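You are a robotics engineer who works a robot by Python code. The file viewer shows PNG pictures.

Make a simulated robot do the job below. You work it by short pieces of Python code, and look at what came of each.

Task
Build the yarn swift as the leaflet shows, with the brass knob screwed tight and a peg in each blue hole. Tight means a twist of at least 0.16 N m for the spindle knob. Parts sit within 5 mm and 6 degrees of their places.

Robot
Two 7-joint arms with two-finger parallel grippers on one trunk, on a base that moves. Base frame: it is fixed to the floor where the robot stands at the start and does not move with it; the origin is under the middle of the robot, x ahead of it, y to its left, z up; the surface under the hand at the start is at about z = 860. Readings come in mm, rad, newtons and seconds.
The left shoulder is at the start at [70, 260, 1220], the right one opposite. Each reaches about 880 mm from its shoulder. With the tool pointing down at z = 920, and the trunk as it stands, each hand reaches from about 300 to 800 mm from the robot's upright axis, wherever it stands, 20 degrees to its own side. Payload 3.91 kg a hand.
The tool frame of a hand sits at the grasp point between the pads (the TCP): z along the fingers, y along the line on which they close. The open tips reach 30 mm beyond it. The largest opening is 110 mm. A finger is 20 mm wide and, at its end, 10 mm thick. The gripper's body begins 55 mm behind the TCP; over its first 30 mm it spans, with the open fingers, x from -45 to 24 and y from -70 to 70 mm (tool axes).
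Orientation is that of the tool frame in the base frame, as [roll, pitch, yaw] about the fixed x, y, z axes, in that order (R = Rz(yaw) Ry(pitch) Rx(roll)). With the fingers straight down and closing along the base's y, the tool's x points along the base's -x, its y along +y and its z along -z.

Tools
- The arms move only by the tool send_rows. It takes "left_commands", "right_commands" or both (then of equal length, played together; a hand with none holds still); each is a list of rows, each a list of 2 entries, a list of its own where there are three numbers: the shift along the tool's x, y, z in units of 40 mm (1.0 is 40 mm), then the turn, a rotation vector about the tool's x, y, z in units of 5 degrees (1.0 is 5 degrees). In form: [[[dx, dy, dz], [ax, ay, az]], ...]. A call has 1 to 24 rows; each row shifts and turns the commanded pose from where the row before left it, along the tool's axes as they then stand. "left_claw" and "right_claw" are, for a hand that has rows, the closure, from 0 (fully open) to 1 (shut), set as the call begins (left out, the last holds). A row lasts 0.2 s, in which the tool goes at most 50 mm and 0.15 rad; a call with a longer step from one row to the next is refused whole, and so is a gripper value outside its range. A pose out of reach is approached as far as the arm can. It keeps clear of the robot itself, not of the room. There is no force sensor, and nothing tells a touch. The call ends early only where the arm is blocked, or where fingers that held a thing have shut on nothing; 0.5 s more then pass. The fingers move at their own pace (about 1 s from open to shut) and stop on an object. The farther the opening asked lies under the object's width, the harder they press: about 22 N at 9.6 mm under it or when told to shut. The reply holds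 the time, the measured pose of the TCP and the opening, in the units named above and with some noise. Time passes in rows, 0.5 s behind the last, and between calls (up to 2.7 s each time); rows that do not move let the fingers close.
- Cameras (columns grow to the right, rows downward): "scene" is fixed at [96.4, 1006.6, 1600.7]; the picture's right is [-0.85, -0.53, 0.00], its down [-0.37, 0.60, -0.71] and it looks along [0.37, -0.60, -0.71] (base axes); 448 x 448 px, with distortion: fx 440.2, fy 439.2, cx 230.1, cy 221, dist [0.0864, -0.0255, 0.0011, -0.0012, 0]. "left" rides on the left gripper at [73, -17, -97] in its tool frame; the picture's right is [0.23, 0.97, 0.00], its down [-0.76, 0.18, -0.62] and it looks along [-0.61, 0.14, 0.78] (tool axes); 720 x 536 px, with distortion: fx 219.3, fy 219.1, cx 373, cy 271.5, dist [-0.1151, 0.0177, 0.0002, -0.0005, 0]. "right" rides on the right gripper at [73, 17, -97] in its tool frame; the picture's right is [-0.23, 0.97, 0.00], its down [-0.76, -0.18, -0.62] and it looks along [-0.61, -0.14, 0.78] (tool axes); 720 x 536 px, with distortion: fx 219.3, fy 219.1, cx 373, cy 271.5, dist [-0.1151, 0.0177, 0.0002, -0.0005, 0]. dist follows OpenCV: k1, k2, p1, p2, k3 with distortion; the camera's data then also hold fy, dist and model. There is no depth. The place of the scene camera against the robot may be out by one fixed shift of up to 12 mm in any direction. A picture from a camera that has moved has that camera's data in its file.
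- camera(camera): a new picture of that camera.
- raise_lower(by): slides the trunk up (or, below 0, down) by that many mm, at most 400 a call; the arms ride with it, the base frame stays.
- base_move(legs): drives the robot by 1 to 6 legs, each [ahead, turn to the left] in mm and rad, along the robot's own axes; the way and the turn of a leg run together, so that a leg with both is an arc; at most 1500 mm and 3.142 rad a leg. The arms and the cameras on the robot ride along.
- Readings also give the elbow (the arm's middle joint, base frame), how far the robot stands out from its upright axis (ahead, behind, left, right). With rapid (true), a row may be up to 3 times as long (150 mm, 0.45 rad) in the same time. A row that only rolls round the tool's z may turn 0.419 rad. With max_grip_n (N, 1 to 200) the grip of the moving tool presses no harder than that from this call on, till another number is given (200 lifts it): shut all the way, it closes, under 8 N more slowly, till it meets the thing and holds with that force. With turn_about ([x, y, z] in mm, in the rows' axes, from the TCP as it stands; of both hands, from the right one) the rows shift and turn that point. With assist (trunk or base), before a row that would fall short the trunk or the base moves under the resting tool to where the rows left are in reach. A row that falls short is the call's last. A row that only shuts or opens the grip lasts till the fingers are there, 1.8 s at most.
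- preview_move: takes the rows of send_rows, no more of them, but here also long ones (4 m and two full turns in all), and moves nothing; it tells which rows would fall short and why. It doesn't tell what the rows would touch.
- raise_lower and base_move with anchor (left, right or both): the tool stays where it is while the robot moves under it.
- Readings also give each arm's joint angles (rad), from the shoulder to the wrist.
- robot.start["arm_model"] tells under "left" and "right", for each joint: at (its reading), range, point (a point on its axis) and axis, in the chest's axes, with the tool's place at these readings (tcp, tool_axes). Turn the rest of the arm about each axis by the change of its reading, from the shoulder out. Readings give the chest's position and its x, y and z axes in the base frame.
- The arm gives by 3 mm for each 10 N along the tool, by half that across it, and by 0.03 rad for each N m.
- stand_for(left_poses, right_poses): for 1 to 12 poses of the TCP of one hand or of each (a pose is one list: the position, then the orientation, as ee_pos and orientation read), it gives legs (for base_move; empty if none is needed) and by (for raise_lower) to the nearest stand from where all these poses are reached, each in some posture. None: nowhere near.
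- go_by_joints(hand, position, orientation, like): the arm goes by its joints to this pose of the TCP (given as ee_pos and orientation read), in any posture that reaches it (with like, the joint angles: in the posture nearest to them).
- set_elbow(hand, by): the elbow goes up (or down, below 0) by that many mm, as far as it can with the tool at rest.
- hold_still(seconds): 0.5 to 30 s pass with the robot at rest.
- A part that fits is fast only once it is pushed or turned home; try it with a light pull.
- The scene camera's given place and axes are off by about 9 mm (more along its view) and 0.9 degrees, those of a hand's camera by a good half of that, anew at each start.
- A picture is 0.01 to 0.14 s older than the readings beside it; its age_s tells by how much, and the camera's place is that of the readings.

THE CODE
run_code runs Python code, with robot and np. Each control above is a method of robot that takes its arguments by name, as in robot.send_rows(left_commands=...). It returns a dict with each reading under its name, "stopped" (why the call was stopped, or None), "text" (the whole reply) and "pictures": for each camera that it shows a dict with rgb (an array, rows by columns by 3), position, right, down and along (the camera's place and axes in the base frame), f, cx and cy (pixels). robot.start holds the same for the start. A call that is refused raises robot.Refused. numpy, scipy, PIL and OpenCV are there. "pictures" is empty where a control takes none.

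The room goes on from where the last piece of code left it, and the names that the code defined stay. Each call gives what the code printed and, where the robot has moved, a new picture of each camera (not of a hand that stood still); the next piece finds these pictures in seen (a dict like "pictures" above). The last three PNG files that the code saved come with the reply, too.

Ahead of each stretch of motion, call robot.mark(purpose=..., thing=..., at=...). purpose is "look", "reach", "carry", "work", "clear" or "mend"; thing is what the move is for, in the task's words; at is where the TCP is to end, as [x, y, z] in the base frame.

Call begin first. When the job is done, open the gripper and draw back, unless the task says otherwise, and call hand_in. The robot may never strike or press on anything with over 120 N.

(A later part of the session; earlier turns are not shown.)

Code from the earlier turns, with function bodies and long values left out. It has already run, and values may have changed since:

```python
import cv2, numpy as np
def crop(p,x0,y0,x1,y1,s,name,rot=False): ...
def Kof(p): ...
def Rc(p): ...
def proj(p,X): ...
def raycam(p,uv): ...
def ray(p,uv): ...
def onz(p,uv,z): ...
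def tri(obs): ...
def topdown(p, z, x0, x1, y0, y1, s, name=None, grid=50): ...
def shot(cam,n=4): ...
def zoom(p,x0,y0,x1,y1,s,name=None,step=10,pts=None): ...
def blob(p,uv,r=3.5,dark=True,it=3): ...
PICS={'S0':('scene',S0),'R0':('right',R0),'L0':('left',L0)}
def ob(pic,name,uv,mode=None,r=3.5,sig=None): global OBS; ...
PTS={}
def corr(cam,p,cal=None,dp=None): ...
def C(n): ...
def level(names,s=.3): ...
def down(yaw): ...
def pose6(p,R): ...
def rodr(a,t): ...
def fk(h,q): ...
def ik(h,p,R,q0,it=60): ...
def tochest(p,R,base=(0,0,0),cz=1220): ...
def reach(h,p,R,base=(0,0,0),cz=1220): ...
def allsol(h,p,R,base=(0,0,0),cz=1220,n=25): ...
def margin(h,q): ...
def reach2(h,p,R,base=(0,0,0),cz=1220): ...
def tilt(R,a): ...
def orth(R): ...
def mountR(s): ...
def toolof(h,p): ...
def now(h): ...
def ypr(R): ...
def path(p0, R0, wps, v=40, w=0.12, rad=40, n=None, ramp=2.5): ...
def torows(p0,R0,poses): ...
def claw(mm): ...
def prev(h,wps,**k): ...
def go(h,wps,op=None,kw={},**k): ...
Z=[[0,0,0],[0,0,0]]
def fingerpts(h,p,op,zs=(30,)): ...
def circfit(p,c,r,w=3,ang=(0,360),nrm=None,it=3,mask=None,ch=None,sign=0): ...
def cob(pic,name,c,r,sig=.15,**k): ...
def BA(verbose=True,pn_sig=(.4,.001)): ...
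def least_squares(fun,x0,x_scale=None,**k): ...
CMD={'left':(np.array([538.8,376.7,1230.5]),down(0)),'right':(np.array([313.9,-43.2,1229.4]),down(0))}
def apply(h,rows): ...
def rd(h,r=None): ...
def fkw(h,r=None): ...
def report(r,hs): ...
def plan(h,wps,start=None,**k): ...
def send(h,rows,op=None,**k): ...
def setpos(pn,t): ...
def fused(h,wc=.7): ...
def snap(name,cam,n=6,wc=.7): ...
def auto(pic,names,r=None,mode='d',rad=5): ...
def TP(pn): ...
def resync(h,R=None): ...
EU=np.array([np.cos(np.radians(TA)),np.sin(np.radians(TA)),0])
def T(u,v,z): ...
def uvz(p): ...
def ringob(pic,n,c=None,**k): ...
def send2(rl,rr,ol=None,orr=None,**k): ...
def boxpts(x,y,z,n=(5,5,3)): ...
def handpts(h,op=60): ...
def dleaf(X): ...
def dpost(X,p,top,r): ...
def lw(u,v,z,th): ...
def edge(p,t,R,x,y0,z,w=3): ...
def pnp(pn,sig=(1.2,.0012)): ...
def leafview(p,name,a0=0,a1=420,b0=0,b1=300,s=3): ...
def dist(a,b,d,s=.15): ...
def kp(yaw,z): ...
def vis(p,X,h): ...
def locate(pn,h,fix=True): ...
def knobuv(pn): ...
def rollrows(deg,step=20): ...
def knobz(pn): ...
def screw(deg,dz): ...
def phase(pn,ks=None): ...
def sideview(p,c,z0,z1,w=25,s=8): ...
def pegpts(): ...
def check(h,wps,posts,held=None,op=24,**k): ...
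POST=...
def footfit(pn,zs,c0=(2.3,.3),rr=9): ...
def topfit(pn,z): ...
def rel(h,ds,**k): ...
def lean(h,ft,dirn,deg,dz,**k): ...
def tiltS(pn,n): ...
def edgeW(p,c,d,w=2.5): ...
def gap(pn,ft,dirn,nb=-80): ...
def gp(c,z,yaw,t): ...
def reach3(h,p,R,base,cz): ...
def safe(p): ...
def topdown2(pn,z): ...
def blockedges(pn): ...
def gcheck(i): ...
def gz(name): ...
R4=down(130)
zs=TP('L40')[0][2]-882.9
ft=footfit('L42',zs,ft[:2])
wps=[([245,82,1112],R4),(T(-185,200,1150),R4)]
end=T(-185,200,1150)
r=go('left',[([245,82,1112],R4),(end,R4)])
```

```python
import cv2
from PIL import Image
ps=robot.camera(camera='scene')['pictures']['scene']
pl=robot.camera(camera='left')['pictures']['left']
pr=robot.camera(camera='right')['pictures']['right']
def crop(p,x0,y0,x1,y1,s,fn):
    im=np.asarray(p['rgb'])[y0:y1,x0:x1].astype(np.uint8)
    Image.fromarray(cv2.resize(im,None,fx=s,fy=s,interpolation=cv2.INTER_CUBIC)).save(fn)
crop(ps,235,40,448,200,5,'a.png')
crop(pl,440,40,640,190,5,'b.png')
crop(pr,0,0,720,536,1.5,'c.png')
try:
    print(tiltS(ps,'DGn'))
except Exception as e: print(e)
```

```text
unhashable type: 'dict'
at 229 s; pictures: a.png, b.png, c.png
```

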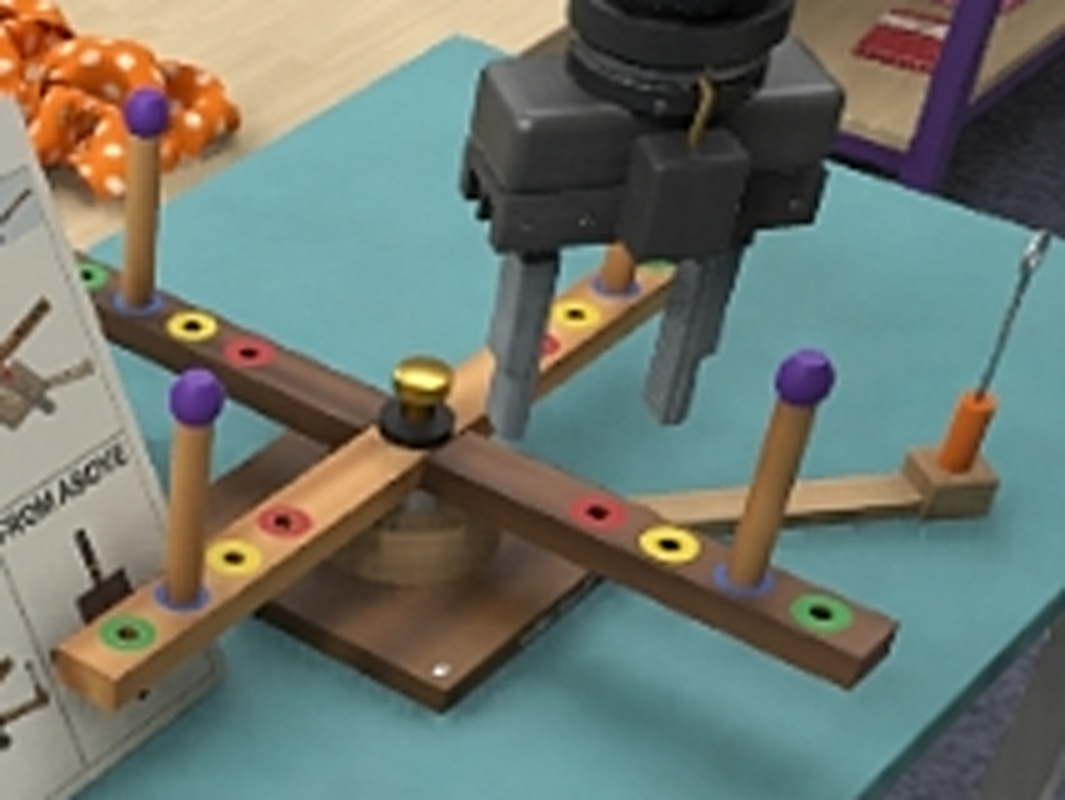

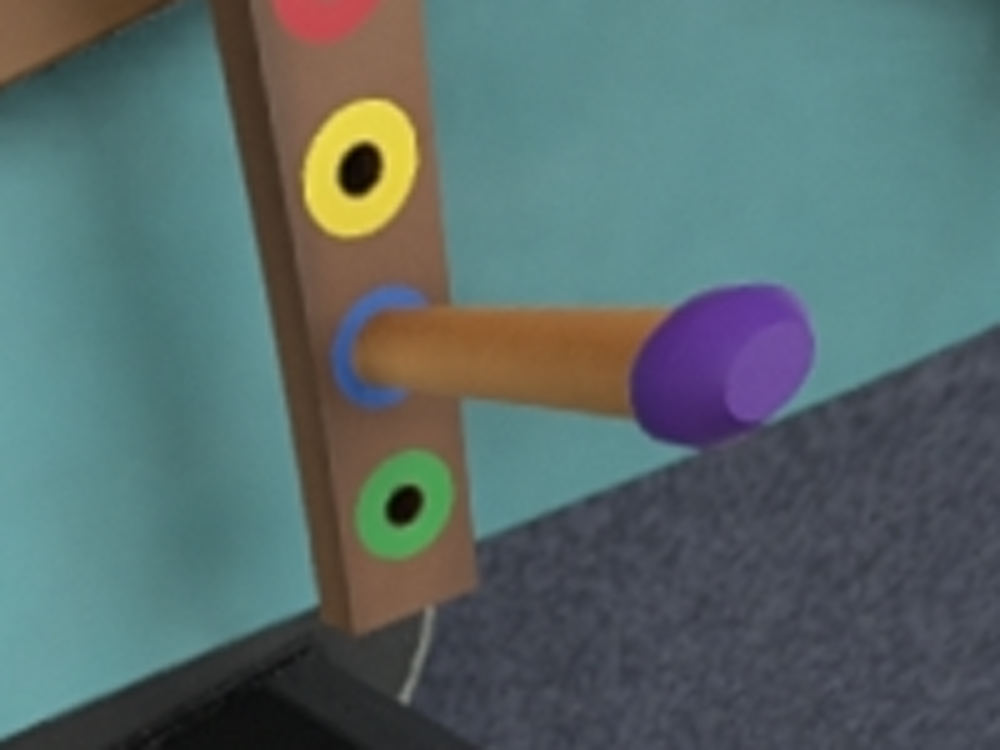

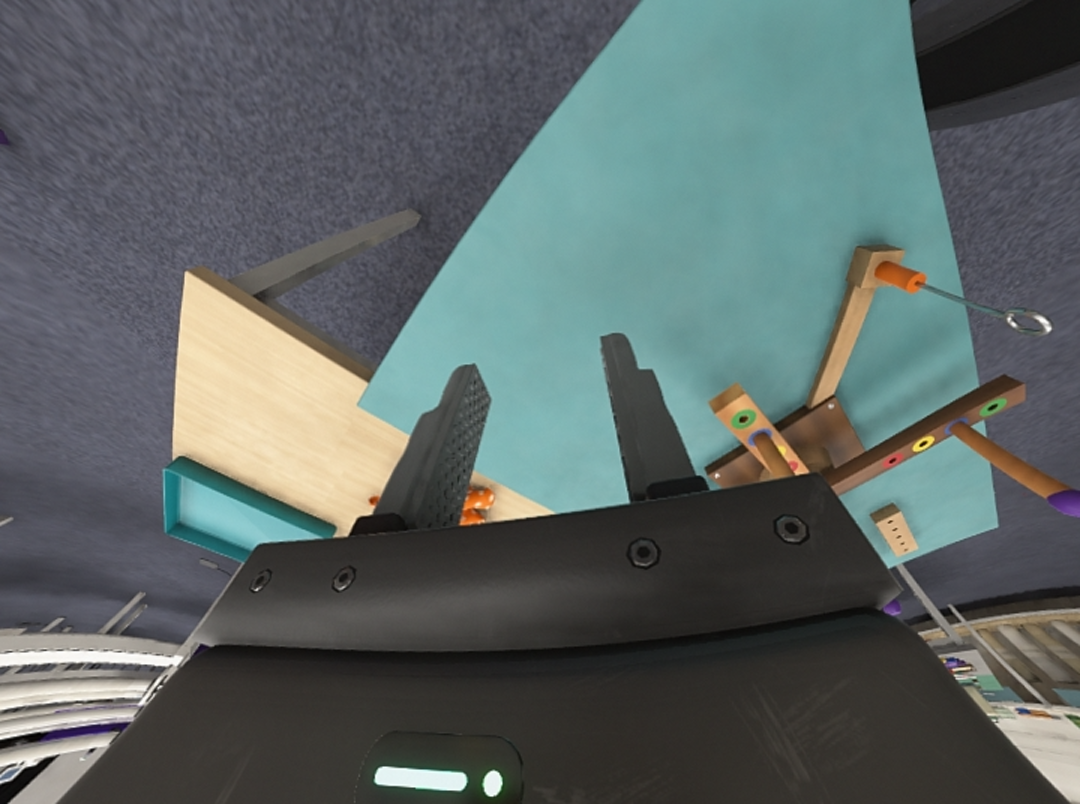

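```python
def ray(p,uv,K,D):
    n=cv2.undistortPointsIter(np.array([[uv]],float),K,np.array(D),None,None,(cv2.TERM_CRITERIA_COUNT|cv2.TERM_CRITERIA_EPS,200,1e-9))[0,0] if hasattr(cv2,'undistortPointsIter') else cv2.undistortPoints(np.array([[uv]],float),K,np.array(D))[0,0]
    d=n[0]*np.array(p['right'])+n[1]*np.array(p['down'])+np.array(p['along'])
    return np.array(p['position']),d/np.linalg.norm(d)
Ks=np.array([[440.2,0,230.1],[0,439.2,221],[0,0,1]]);Ds=[0.0864,-0.0255,0.0011,-0.0012,0]
Kh=np.array([[219.3,0,373],[0,219.1,271.5],[0,0,1]]);Dh=[-0.1151,0.0177,0.0002,-0.0005,0]
def tri_(rs):
    A=sum(np.eye(3)-np.outer(d,d) for o,d in rs);b=sum((np.eye(3)-np.outer(d,d))@o for o,d in rs)
    return np.linalg.solve(A,b)
S=lambda x,y:(235+(x+.5)/5-.5,40+(y+.5)/5-.5)
L=lambda x,y:(440+(x+.5)/5-.5,40+(y+.5)/5-.5)
P={}
for k,(s,l) in dict(ball=(S(805,378),L(722,365)),blue=(S(745,579),L(384,347)),green=(S(820,612),L(404,505)),yellow=(S(669,544),L(360,168)),red=(S(597,512),(506,32))).items():
    P[k]=tri_([ray(ps,s,Ks,Ds),ray(pl,l,Kh,Dh)]);print(k,P[k].round(1))
v=P['ball']-P['blue'];print('peg lean',np.degrees(np.arccos(v[2]/np.linalg.norm(v))),np.linalg.norm(v))
v=P['green']-P['red'];print('arm slope',np.degrees(np.arcsin(v[2]/np.linalg.norm(v))))
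```

```text
ball [ 248.    91.  1068.1]
blue [246.5  90.4 963.4]
green [209.3  95.5 960.9]
yellow [284.4  87.2 968.8]
red [320.7  84.3 973.5]
peg lean 0.8548718388758046 104.74648376324598
arm slope -6.375124813855411
at 229 s; pictures: none, as the robot has not moved
```

```python
from scipy.optimize import least_squares
def ray(p,uv):
    o=np.array(p['position'],float);r_,d_,a_=[np.array(p[k],float) for k in('right','down','along')]
    f=lambda n:proj(p,o+500*(n[0]*r_+n[1]*d_+a_))[0]-np.array(uv,float)
    n=least_squares(f,[0,0]).x
    d=n[0]*r_+n[1]*d_+a_
    return d/np.linalg.norm(d)
cs=snap('fin_s','scene');cr=snap('fin_r','right');cl=snap('fin_l','left')
print({k:np.round(v,1) for k,v in PTS.items()})
for k in PTS:
    if k[0] in 'DL' and k[1] in 'GYR':
        try: tiltS('fin_s',k)
        except Exception as e: print(k,e)
Rr=lambda x,y:((x+.5)/1.5-.5,(y+.5)/1.5-.5)
Q={}
for k,(s,l,r_) in dict(green=(S(820,612),L(404,505),Rr(992,406)),yellow=(S(669,544),L(360,168),Rr(923,443)),red=(S(597,512),(506,32),Rr(892,460))).items():
    Q[k]=tri_([(np.array(c['position']),ray(c,u)) for c,u in((cs,s),(cl,l),(cr,r_))]);print(k,Q[k].round(1))
v=Q['green']-Q['red'];print('arm slope',np.degrees(np.arcsin(v[2]/np.linalg.norm(v))))
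```

```text
{'dB1': array([ 697.3, -173.2,  880.8]), 'dG1': array([ 689.8, -212.5,  880.8]), 'dR1': array([712.2, -94.3, 881. ]), 'dY1': array([ 704.8, -133.8,  880.9]), 'gh': array([ 194.3, -150. ,  885.2]), 'gtop': array([415. , 391.3, 923. ]), 'knobtop': array([ 329.6, -454.8,  884.5]), 'lB1': array([385.1, 716.5, 880.9]), 'lC': array([570.6, 676.2, 880.7]), 'lG1': array([346.1, 724.9, 881. ]), 'lR1': array([463.3, 699.5, 880.8]), 'lY1': array([424.2, 708. , 881. ]), 'leafBL': array([529.2, 602.8, 865.8]), 'leafBR': array([455.5, 191.1, 865.5]), 'leafTR': array([ 604.7,  161.2, 1122.3]), 'leafm2': array([560.5, 384.8, 987.7]), 'leafm3': array([542.3, 285.3, 986.8]), 'p1': array([ 424. ,  440.6, 1002.8]), 'p2': array([ 433.5,  489.9, 1002.8]), 'p3': array([ 443.1,  539.1, 1002.8]), 'p4': array([ 452.5,  588.4, 1002.8]), 'rackNE': array([434.5, 362.6, 882.5]), 'rackNW': array([480.3, 607.3, 882.4]), 'rackSE': array([385.6, 371.4, 882.4]), 'rackSW': array([432.1, 615.8, 882.6]), 'sNE': array([500.7, -61.4, 878.6]), 'sSE': array([326.5, -28.1, 878.1]), 'sSW': array([359.5, 146.7, 878.4]), 'spbot': array([430.3,  42.5, 904.4]), 'sptop': array([429.6,  42.2, 958. ]), 'tc1': array([286.7, 786.7, 858.6]), 'bw': array([ 597.4, -380.7,  868.4]), 'tc4': array([ 663.7, -559.7,  858.7]), 'ww': array([ 504.1, -362.6,  873.1]), 'hub': array([429.7,  42.5, 905.6]), 'sNW': array([534.2, 113.3, 878.5]), 'ww2': array([ 475.8, -304.9,  873.4]), 'dC': array([733. ,  13.5, 870.5]), 'lR2': array([677.8, 652.8, 880.9]), 'lY2': array([717.2, 644.5, 880.8]), 'lB2': array([756. , 636.2, 880.8]), 'dR2': array([753.6, 121.3, 880.9]), 'DRf': array([537.9,  22.1, 938.1]), 'DRn': array([322.5,  63.7, 938.2]), 'DYf': array([577.2,  14.5, 938.1]), 'DYn': array([283.1,  71.2, 938. ]), 'DBf': array([616.5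,   6.9, 938. ]), 'DBn': array([243.8,  78.8, 938. ]), 'DGf': array([655.8,  -0.6, 938. ]), 'DGn': array([204.7,  86.4, 938.1]), 'LRl': array([450.6, 150.9, 938. ]), 'LRr': array([409.4, -65.1, 938.1]), 'LYl': array([458. , 190.1, 938. ]), 'LYr': array([ 401.9, -104.4,  938. ]), 'LBl': array([465.6, 229.4, 937.9]), 'LBr': array([ 394.4, -143.7,  938. ]), 'LGl': array([472.9, 268.6, 938. ]), 'LGr': array([ 386.9, -182.9,  938.1])}
DRf dz -0.4
DRn dz -0.6
DYf dz 0.1
DYn dz -0.3
DGf dz 0.2
DGn dz -0.5
LRl dz 0.2
LRr dz 12.3
LYl dz -0.0
LYr dz -0.2
LGl dz 0.2
LGr dz 1.5
green [204.2  87.1 937.5]
yellow [282.6  72.  937.9]
red [322.1  64.4 937.7]
arm slope -0.12813924932627213
at 229 s; pictures: none, as the robot has not moved
```

Request:
hand_in()

```text
Handed in.
```

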